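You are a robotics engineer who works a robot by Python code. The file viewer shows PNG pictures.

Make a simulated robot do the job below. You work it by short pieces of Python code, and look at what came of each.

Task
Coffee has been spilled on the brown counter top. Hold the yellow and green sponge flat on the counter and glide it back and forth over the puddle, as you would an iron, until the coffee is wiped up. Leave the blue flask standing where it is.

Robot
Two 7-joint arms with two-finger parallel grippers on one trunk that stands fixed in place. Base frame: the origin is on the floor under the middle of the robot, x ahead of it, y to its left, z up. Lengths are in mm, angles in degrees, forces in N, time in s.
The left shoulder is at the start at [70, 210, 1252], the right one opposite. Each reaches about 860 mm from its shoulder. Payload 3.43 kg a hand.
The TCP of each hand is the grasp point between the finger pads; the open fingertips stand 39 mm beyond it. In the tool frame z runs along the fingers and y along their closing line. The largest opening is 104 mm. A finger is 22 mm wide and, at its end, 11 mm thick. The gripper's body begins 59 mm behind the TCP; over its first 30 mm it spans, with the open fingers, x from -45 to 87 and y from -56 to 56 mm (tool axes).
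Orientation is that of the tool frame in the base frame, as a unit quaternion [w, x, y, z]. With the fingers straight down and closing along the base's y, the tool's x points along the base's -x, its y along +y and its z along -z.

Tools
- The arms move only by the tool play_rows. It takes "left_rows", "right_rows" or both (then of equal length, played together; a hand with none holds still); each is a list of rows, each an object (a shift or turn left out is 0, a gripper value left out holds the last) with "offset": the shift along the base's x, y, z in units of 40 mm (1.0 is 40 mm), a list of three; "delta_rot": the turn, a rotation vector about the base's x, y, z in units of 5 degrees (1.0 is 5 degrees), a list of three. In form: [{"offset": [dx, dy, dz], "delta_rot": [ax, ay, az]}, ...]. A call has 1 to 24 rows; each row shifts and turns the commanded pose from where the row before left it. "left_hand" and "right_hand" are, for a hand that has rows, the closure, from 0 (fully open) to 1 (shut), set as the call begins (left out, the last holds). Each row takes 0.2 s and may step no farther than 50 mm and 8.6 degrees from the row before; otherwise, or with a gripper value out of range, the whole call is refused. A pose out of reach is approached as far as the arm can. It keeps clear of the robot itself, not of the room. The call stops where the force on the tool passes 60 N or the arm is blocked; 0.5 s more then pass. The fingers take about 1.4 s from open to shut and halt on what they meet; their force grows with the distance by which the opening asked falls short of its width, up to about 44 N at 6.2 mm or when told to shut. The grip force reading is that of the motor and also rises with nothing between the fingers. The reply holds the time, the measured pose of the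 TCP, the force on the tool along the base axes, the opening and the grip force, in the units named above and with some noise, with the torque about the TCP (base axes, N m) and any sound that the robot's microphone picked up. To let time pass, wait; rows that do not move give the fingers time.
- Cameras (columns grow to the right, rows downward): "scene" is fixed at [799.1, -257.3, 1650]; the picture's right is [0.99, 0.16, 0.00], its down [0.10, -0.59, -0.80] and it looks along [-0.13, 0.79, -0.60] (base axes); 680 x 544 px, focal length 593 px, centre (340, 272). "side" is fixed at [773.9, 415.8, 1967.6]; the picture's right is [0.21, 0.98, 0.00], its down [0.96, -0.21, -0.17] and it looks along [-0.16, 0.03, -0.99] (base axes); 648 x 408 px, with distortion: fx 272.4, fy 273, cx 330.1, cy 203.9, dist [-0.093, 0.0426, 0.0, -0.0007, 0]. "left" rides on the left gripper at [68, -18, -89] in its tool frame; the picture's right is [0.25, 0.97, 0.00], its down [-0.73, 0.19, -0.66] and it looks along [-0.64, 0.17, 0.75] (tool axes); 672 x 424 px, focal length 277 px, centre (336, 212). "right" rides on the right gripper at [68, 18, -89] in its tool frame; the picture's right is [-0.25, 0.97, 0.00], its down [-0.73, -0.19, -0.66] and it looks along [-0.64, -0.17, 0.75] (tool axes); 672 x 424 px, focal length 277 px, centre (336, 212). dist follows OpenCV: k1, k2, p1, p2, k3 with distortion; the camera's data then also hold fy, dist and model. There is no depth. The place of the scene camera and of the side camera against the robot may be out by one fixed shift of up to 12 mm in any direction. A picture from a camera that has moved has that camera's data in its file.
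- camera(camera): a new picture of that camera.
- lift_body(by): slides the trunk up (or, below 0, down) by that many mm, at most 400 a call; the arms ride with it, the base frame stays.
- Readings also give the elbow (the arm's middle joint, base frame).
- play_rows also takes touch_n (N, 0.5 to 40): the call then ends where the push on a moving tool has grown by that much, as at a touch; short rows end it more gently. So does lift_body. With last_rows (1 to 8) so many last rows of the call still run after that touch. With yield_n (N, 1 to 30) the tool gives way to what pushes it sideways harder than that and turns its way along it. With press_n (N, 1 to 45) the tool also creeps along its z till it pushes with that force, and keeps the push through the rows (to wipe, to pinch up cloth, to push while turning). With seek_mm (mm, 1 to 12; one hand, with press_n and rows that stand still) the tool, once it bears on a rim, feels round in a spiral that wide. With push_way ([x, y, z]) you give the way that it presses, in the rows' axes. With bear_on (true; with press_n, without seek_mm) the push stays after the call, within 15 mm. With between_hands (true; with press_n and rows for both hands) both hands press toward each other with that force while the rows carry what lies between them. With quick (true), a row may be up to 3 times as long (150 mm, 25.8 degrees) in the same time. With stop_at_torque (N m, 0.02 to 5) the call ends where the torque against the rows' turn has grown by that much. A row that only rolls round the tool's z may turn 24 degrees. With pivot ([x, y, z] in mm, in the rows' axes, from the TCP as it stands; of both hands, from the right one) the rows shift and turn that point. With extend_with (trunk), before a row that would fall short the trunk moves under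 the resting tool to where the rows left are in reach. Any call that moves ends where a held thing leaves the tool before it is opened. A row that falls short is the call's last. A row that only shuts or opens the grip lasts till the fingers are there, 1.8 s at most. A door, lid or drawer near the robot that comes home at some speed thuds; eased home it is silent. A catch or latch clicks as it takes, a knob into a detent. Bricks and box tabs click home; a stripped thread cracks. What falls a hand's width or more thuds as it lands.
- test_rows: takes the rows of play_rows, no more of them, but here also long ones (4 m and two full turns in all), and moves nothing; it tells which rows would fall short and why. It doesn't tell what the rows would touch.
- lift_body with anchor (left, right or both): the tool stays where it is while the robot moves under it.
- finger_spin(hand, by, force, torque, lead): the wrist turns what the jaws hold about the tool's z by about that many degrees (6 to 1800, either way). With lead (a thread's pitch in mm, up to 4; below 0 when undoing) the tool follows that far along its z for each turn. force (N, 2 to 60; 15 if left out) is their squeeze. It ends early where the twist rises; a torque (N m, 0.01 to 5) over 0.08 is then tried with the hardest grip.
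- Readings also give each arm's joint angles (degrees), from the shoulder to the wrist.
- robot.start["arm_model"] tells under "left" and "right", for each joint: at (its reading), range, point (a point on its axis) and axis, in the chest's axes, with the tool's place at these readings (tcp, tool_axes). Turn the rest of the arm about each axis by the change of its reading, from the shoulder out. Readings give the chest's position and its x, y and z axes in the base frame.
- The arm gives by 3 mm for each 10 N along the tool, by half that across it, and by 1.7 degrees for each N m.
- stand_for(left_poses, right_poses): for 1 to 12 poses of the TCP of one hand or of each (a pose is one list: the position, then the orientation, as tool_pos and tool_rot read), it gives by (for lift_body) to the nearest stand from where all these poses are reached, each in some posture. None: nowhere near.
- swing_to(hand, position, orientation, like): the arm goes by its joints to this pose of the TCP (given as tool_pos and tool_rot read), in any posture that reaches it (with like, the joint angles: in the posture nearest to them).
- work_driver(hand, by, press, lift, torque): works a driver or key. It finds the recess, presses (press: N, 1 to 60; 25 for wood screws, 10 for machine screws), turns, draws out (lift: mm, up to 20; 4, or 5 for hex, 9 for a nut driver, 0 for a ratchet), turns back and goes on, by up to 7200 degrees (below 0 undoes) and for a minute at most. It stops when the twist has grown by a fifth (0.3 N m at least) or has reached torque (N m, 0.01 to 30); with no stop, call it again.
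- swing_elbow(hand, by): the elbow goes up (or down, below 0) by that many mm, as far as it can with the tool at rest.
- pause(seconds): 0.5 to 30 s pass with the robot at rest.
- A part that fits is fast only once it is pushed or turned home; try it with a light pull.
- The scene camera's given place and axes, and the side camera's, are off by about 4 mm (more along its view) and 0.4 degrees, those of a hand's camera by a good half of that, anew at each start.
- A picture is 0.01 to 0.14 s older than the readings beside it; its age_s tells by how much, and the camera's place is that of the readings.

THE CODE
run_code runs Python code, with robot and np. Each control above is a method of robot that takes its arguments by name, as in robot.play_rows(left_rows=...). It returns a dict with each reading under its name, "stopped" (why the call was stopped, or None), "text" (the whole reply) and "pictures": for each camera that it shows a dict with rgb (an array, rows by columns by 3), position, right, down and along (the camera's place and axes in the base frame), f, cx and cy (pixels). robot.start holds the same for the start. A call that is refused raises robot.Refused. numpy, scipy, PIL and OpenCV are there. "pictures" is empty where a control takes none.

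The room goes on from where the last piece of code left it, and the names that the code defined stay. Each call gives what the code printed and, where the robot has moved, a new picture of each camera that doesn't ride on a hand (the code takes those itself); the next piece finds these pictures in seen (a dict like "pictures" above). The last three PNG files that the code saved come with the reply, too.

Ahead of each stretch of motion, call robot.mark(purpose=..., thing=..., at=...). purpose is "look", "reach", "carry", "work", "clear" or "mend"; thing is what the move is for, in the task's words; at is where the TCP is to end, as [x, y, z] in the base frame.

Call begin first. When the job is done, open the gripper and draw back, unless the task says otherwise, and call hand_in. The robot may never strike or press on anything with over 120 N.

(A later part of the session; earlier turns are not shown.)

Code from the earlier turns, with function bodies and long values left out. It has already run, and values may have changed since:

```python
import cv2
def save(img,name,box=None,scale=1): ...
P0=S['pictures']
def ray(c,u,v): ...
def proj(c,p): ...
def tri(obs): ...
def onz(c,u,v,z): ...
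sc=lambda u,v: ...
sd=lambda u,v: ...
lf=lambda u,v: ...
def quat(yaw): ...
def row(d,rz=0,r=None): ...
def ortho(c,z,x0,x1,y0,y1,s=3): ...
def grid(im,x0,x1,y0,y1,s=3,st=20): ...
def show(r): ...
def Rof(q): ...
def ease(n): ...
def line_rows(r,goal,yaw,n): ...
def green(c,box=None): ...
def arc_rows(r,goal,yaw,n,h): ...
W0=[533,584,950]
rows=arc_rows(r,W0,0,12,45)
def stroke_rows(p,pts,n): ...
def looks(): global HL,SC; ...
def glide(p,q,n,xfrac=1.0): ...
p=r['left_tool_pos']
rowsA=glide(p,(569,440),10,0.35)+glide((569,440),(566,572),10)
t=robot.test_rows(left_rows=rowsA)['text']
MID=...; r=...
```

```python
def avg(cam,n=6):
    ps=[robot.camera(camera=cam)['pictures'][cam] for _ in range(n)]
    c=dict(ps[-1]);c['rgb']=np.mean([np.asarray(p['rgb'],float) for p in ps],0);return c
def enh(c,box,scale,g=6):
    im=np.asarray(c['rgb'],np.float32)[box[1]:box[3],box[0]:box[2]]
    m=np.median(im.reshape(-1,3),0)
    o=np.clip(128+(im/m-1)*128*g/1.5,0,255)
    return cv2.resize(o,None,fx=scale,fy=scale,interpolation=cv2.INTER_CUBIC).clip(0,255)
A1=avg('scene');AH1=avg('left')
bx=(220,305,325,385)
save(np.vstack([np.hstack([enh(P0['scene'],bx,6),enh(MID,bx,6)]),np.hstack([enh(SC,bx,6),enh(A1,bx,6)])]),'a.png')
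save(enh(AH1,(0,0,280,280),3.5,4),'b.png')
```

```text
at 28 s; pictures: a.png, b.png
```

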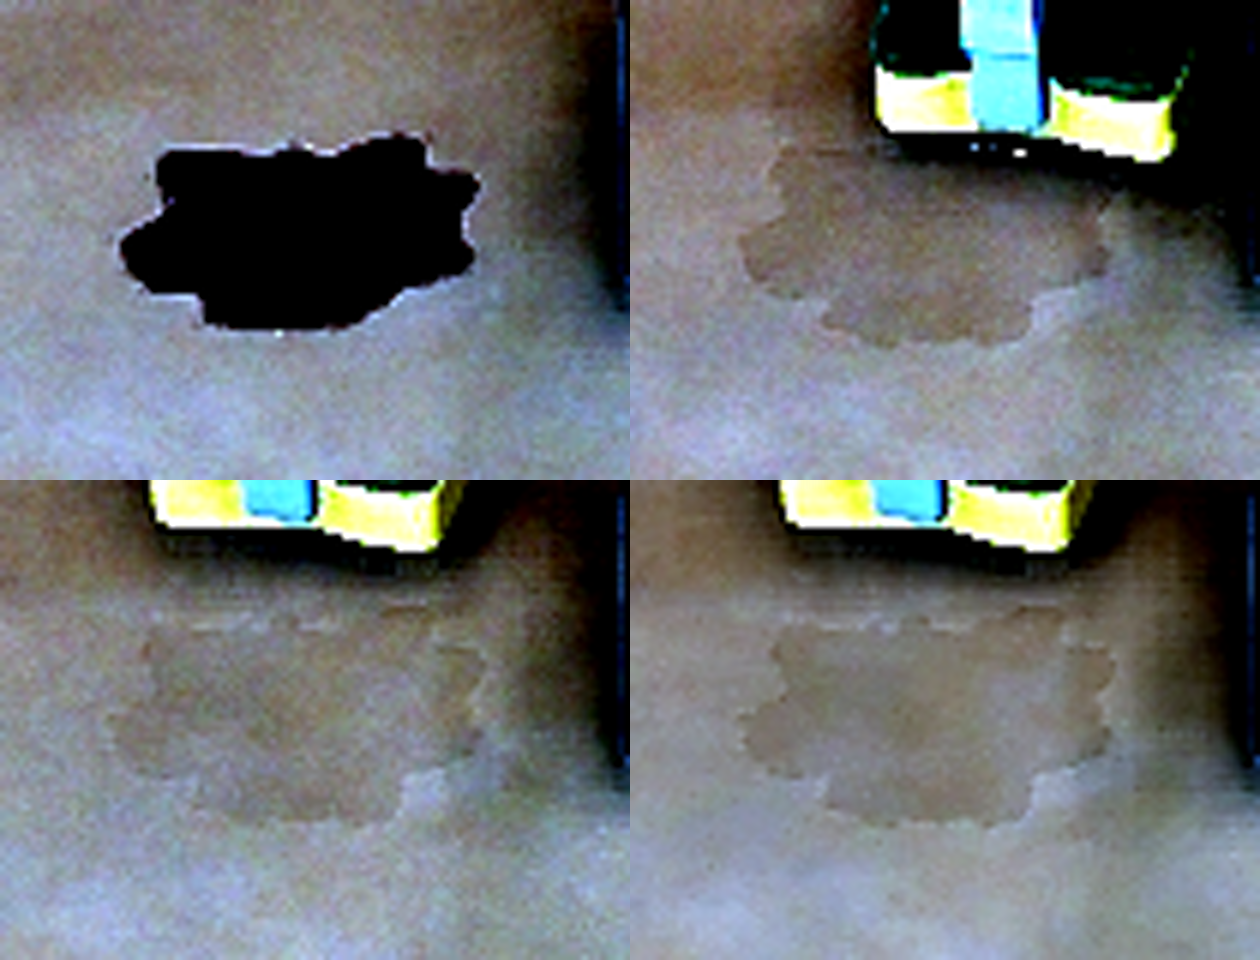

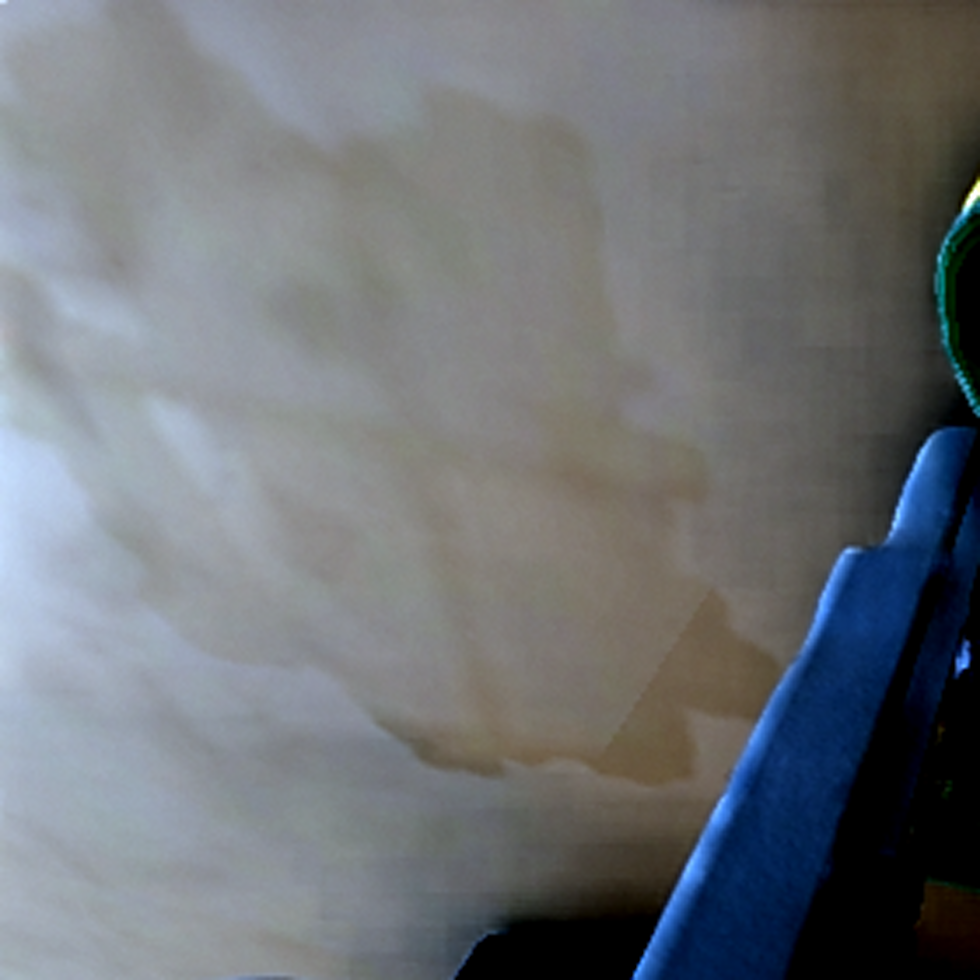

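```python
p=r['left_tool_pos']
rowsA=glide(p,(570,440),11,0.5)+glide((570,440),(568,568),10)
t=robot.test_rows(left_rows=rowsA)['text'];print(t)
if 'every row' in t:
    robot.mark(purpose='work',thing='coffee puddle',at=[568,568,939])
    r=robot.play_rows(left_rows=rowsA,press_n=3.8); show(r)
    if r['stopped'] is None and r['left_tool_pos'][2]>936.5:
        robot.mark(purpose='work',thing='coffee puddle',at=[526,605,939])
        r=robot.play_rows(left_rows=glide(r['left_tool_pos'],(528,435),10,0.6)+glide((528,435),(526,605),12),press_n=3.8); show(r)
looks()
A2=avg('scene');AH2=avg('left')
save(np.vstack([np.hstack([enh(A1,bx,6),enh(A2,bx,6)]),np.hstack([enh(AH1,(0,0,280,280),2.25,4),enh(AH2,(0,0,280,280),2.25,4)])]),'c.png')
```

```text
every row is in reach
stopped None
clock 33.1
left_tool_pos [568.3, 568.8, 940.5]
left_tool_rot [0.002, -0.003, 1.0, -0.002]
left_contact_force [-0.7, -2.5, 3.4]
left_wrist_torque [-0.07, 0.01, -0.01]
left_gripper_width 47.8
left_finger_force 5.2
left_joint angles [-65.5, 145.0, 11.5, 37.9, -58.0, 61.0, 97.6]
left_elbow [350.3, 407.0, 1209.5]
chest position [3.9, 2.5, 1112.6]
stopped None
clock 37.9
left_tool_pos [524.5, 604.4, 939.2]
left_tool_rot [0.002, -0.003, 1.0, -0.002]
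left_contact_force [-0.1, -1.7, 4.1]
left_wrist_torque [-0.1, -0.01, -0.02]
left_gripper_width 47.8
left_finger_force 5.3
left_joint angles [-60.5, 138.5, 12.1, 43.2, -61.2, 55.4, 91.7]
left_elbow [319.0, 440.6, 1218.4]
chest position [3.8, 2.7, 1112.6]
at 38 s; pictures: scene, side, a.png, b.png, c.png
```

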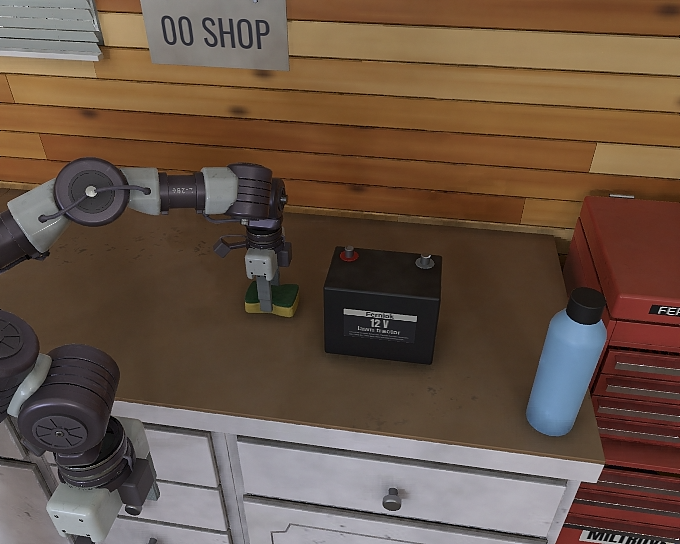

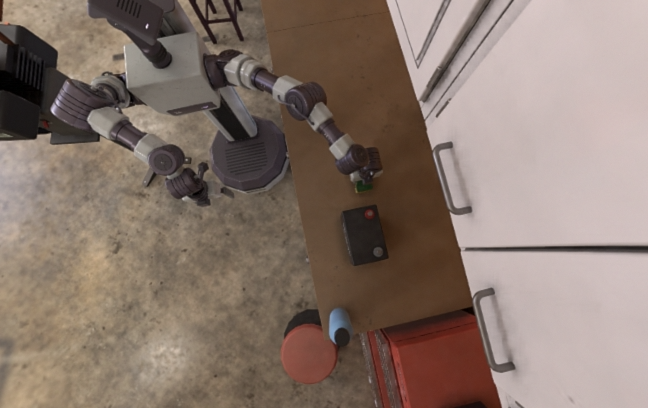

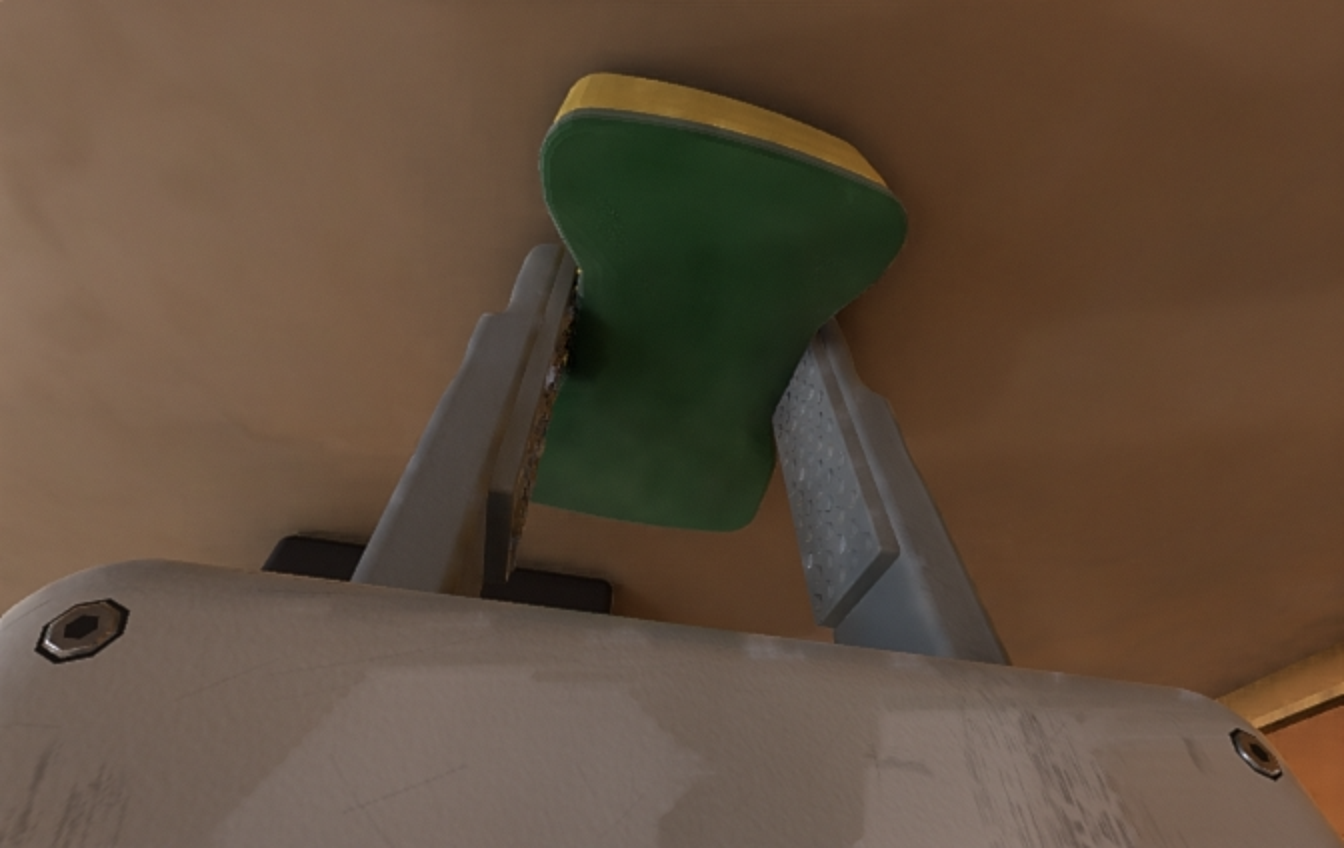

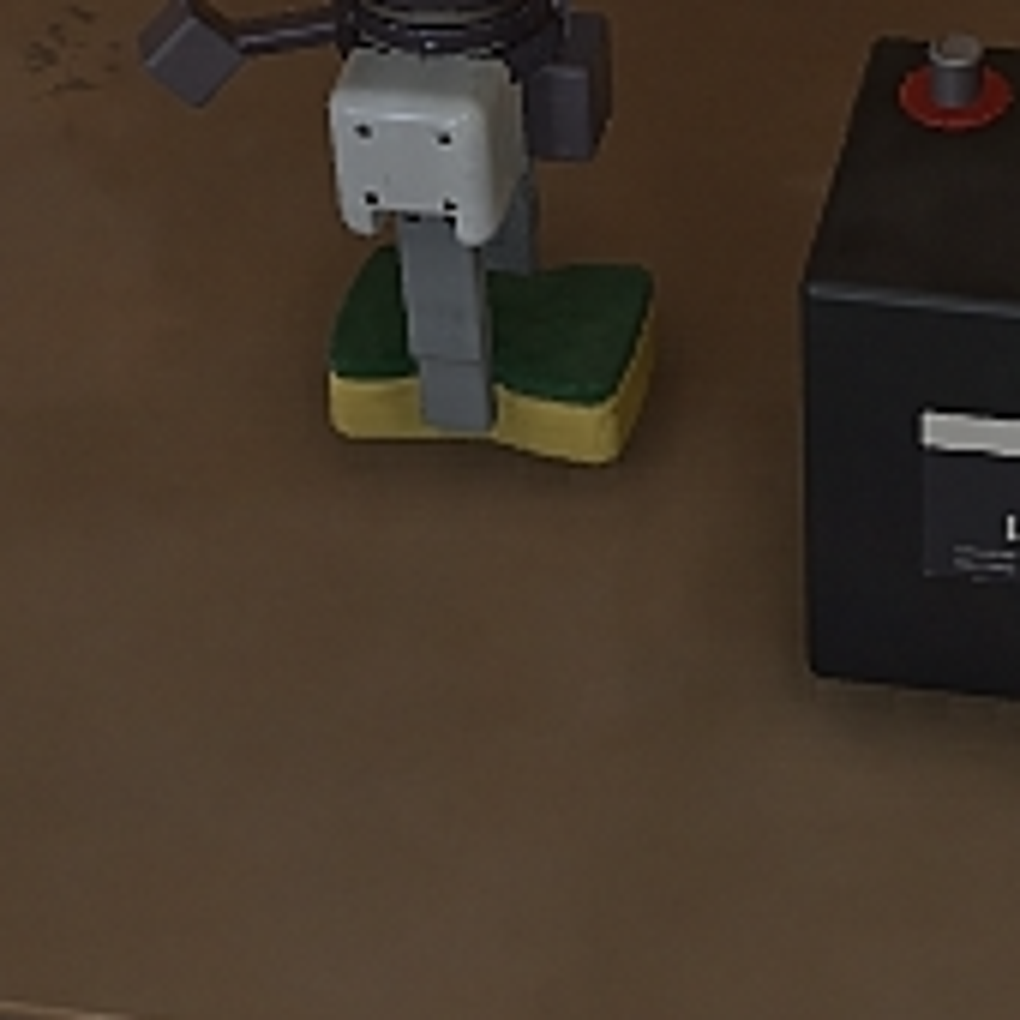

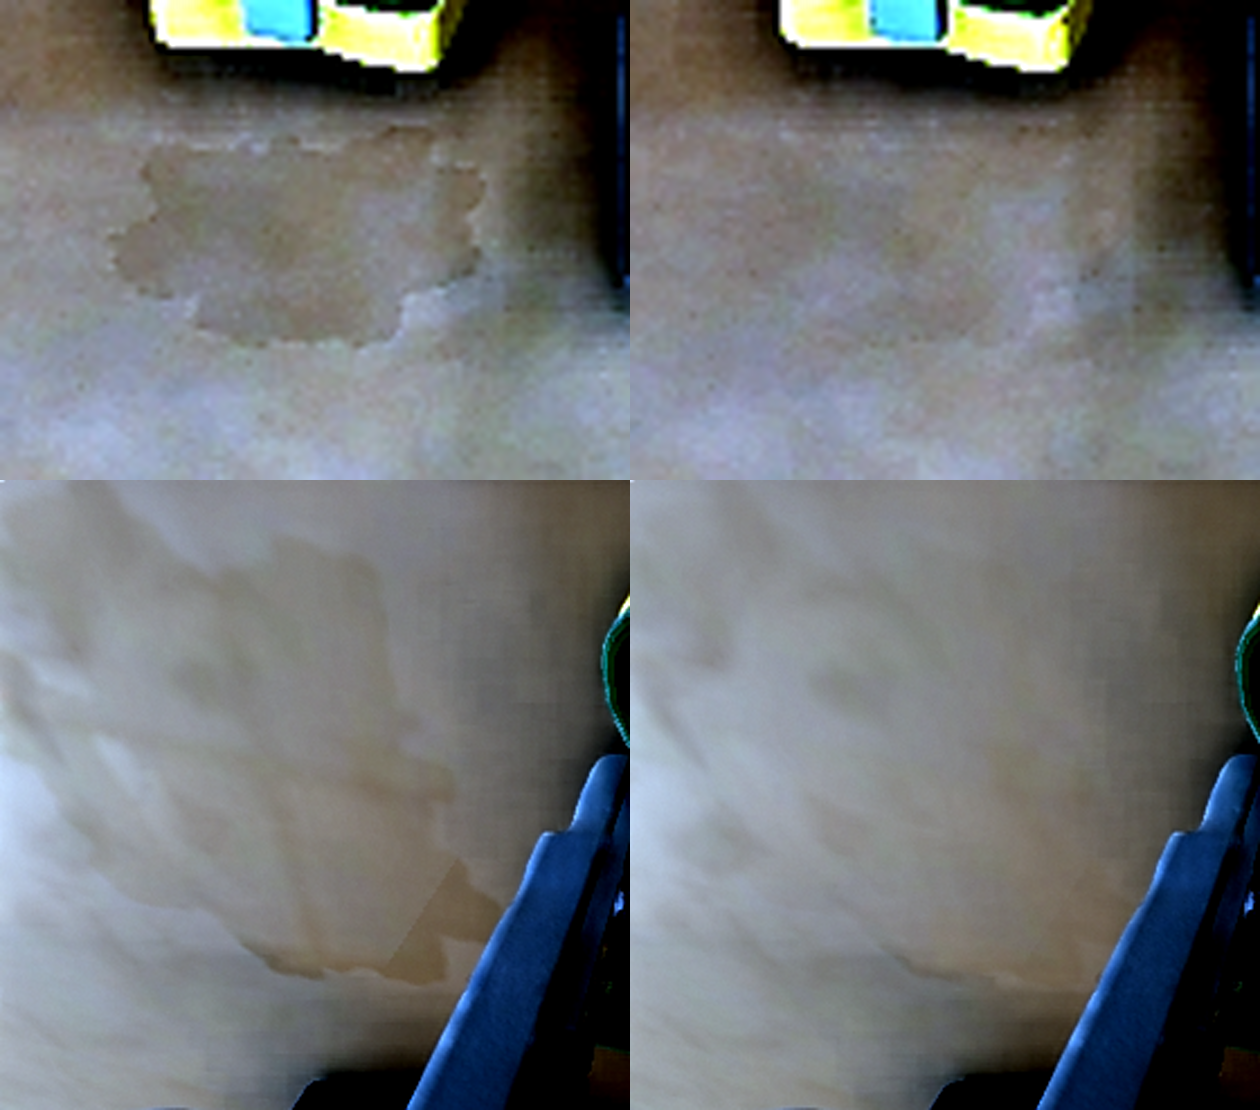

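```python
HOME=[370,733,944]
rows=arc_rows(r,HOME,-42.4,13,45)
t=robot.test_rows(left_rows=rows)['text'];print(t)
if 'every row' in t:
    robot.mark(purpose='carry',thing='yellow and green sponge',at=HOME)
    r=robot.play_rows(left_rows=rows); show(r)
A3=avg('scene');HL=robot.camera(camera='left')['pictures']['left'];SD=avg('side')
b2=(180,230,340,400)
save(A3['rgb'],'a.png',b2,6)
save(np.hstack([enh(P0['scene'],b2,4,4),enh(A3,b2,4,4)]),'b.png')
save(SD['rgb'],'c.png',(300,100,430,230),7)
```

```text
every row is in reach
stopped None
clock 40.8
left_tool_pos [370.1, 735.8, 942.9]
left_tool_rot [0.0, 0.364, 0.931, 0.004]
left_contact_force [0.7, -0.1, 1.9]
left_wrist_torque [-0.03, 0.0, -0.01]
left_gripper_width 47.8
left_finger_force 5.8
left_joint angles [-41.7, 125.2, -17.3, 50.8, -46.1, 57.5, 42.3]
left_elbow [219.3, 507.4, 1238.4]
chest position [4.5, 2.4, 1112.6]
at 41 s; pictures: scene, side, a.png, b.png, c.png
```

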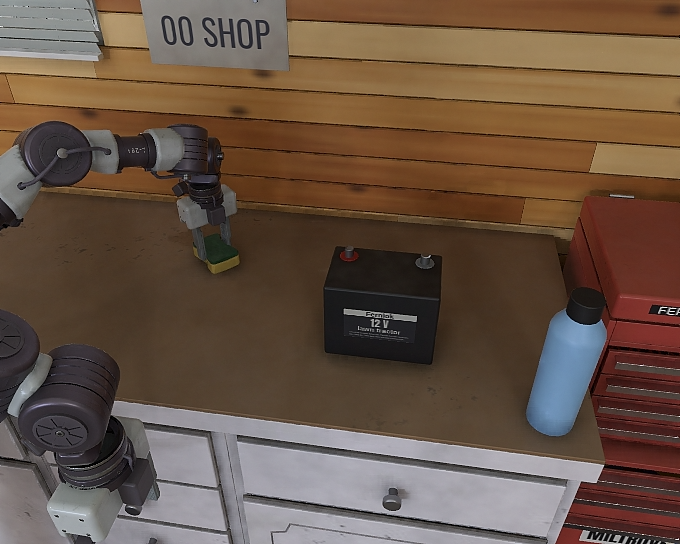

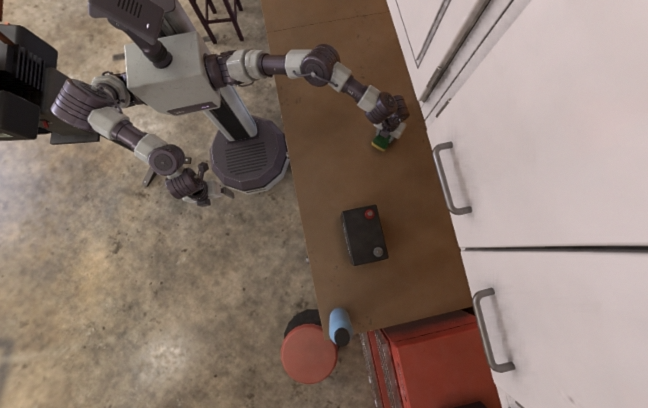

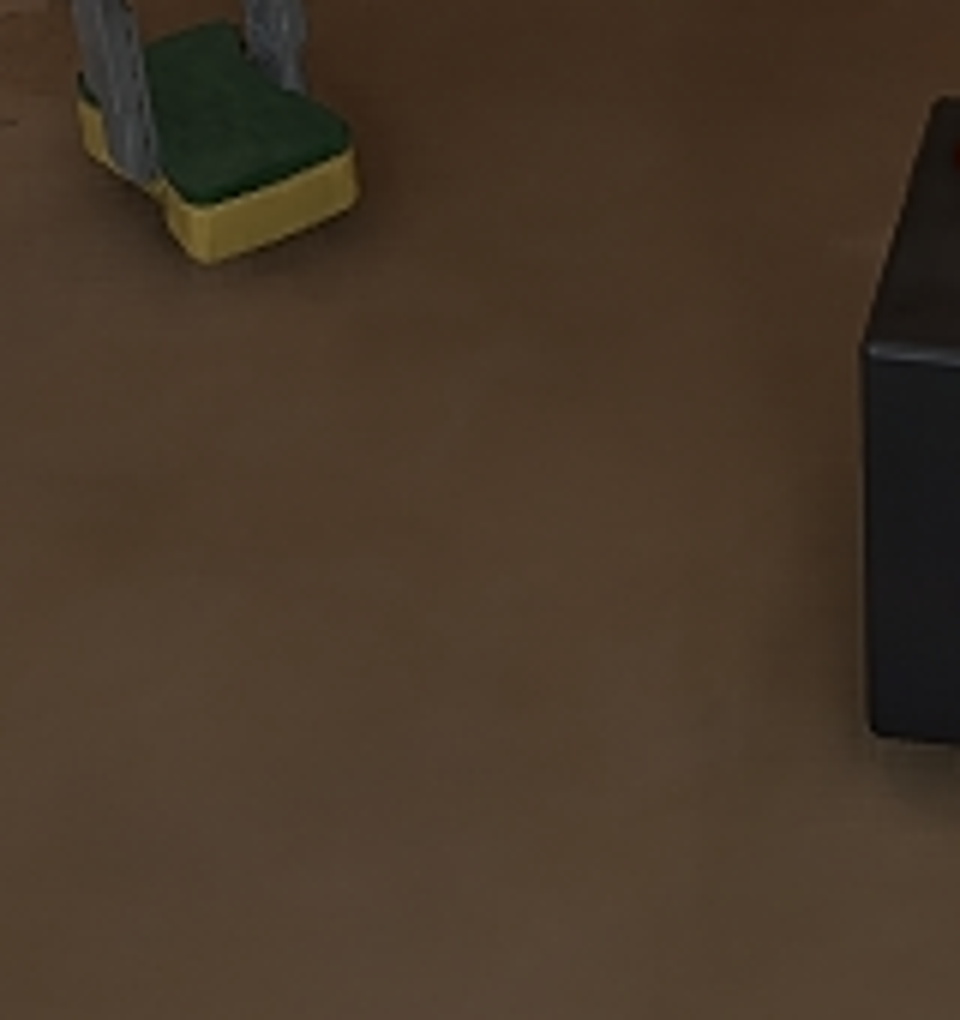

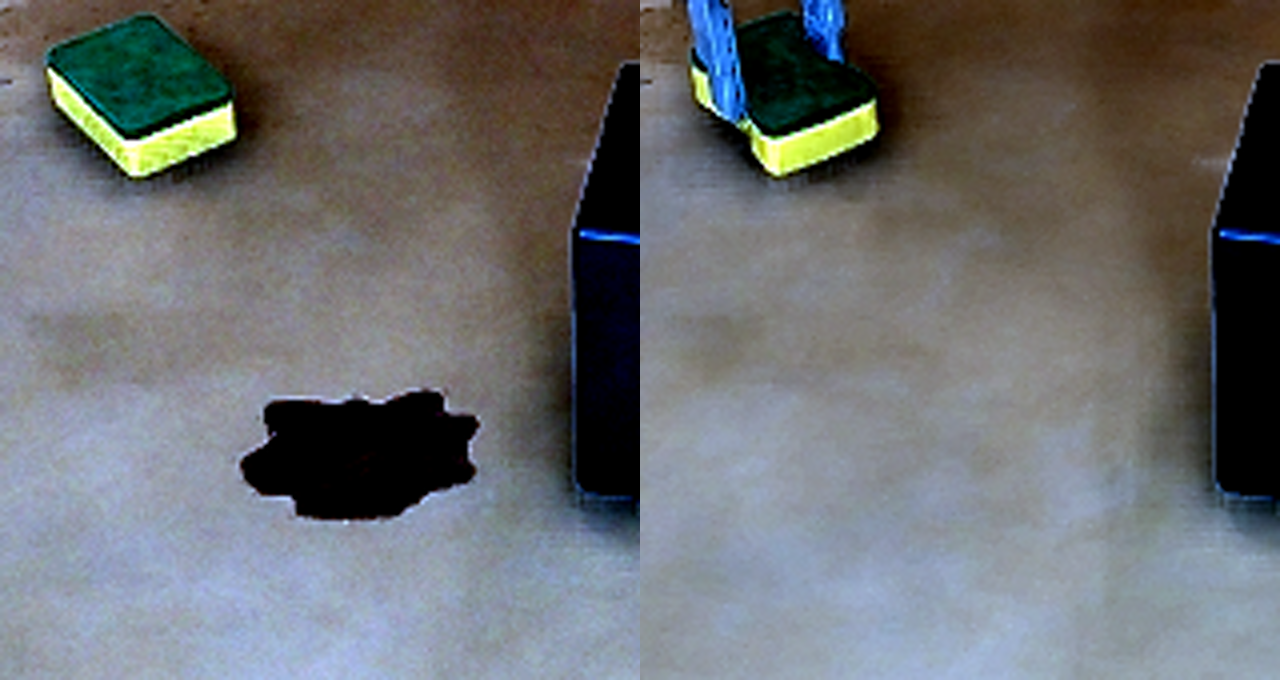

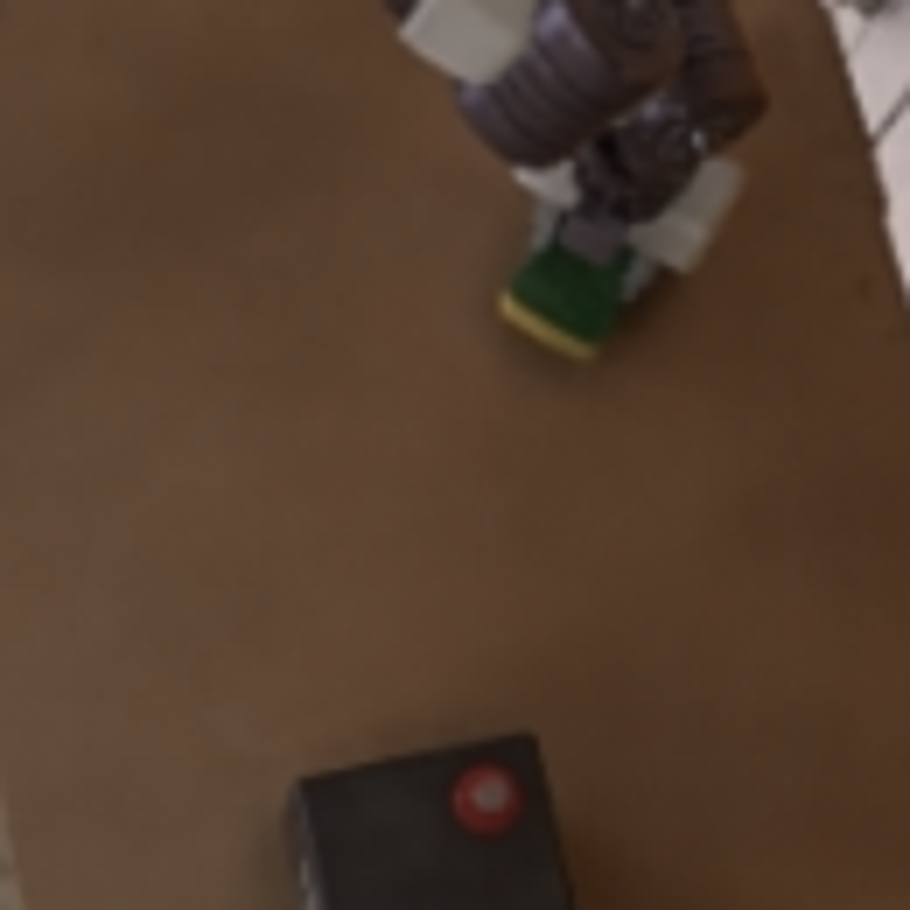

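```python
p0=np.array(r['left_tool_pos']);p3=np.array([350,650,1070.]);p1=p0+[0,0,90];p2=p0+[0,0,127]
T=(0.6*ease(8)+0.4*np.linspace(0,1,9))[:,None]
P=(1-T)**3*p0+3*(1-T)**2*T*p1+3*(1-T)*T**2*p2+T**3*p3
rows=[row([0,0,0])]+[row(d) for d in np.diff(P,axis=0)]
t=robot.test_rows(left_rows=rows)['text'];print(t)
if 'every row' in t:
    robot.mark(purpose='clear',thing='yellow and green sponge',at=p3.tolist())
    r=robot.play_rows(left_rows=rows[:1],left_hand=0); print(r['left_gripper_width'])
    if r['left_gripper_width']>75:
        r=robot.play_rows(left_rows=rows[1:]); show(r)
HL=robot.camera(camera='left')['pictures']['left'];A4=avg('scene')
save(HL['rgb'],'a.png',None,2)
save(np.hstack([P0['scene']['rgb'],A4['rgb']]),'b.png')
```

```text
every row is in reach
103.4
stopped None
clock 44.3
left_tool_pos [350.1, 649.7, 1071.4]
left_tool_rot [0.003, 0.364, 0.931, 0.004]
left_contact_force [0.2, 0.8, -0.6]
left_wrist_torque [0.0, -0.01, 0.01]
left_gripper_width 103.4
left_finger_force 0.1
left_joint angles [-15.5, 137.3, -22.8, 72.1, -61.4, 55.5, 41.8]
left_elbow [162.3, 459.8, 1348.3]
chest position [4.8, 2.3, 1112.5]
at 44 s; pictures: scene, side, a.png, b.png
```

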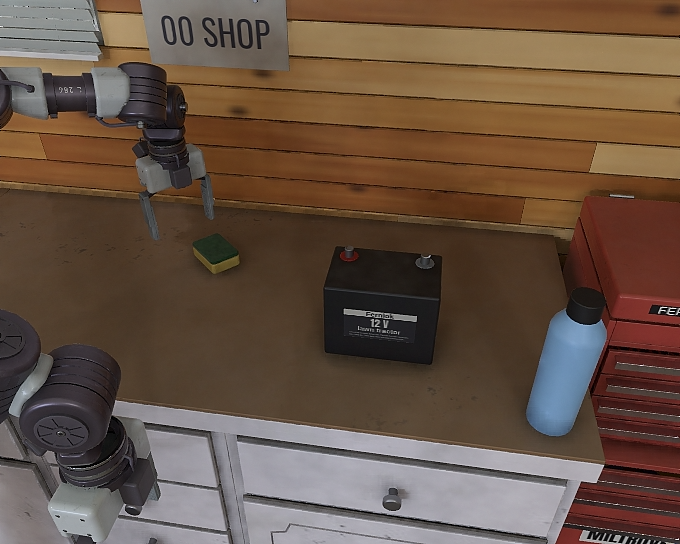

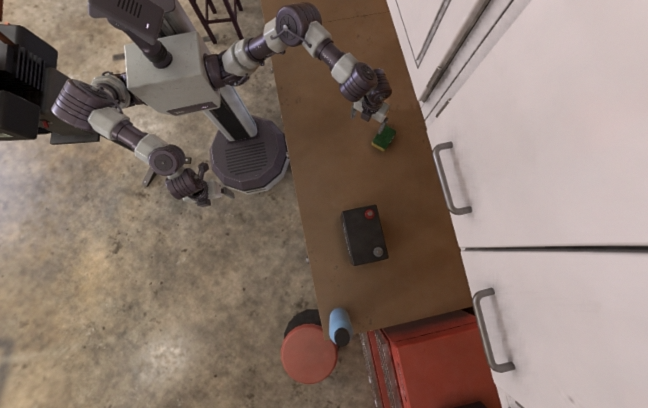

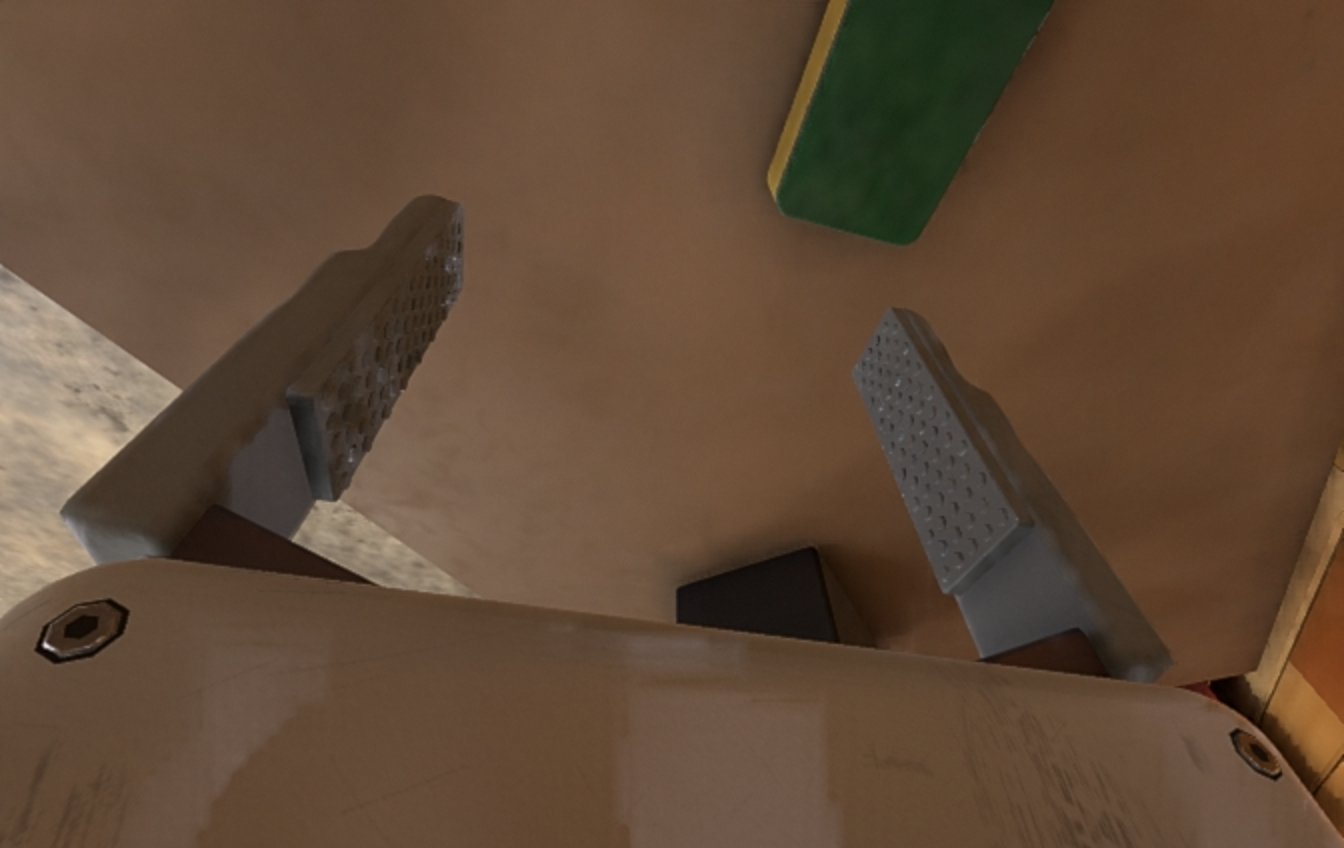

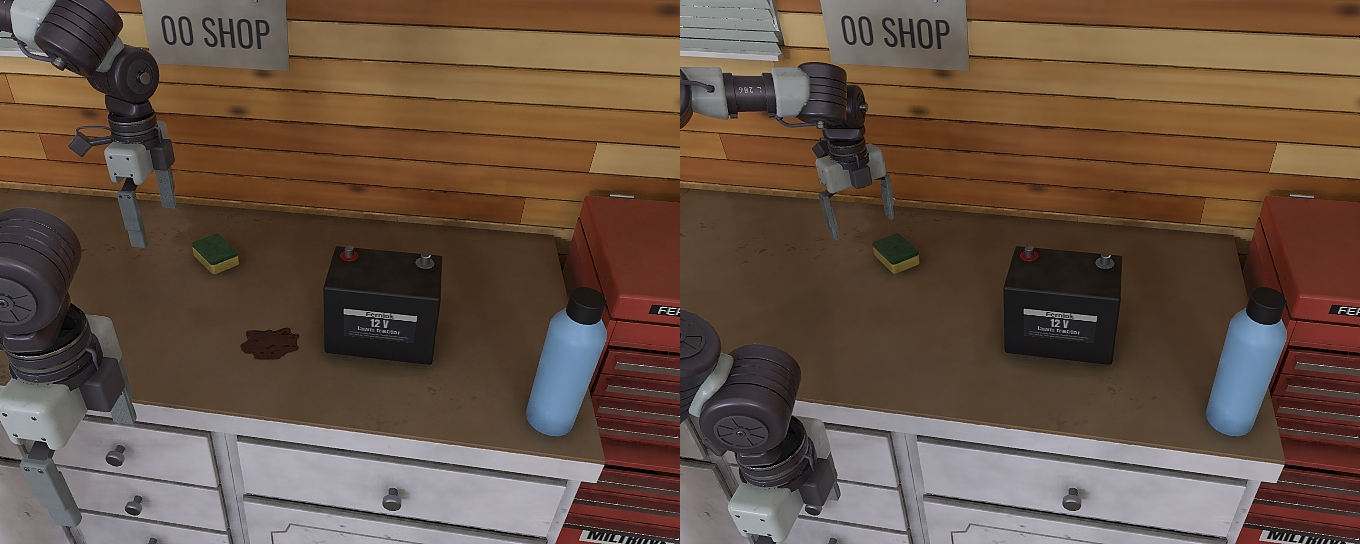

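Request:
hand_in()

```text
Handed in.
```

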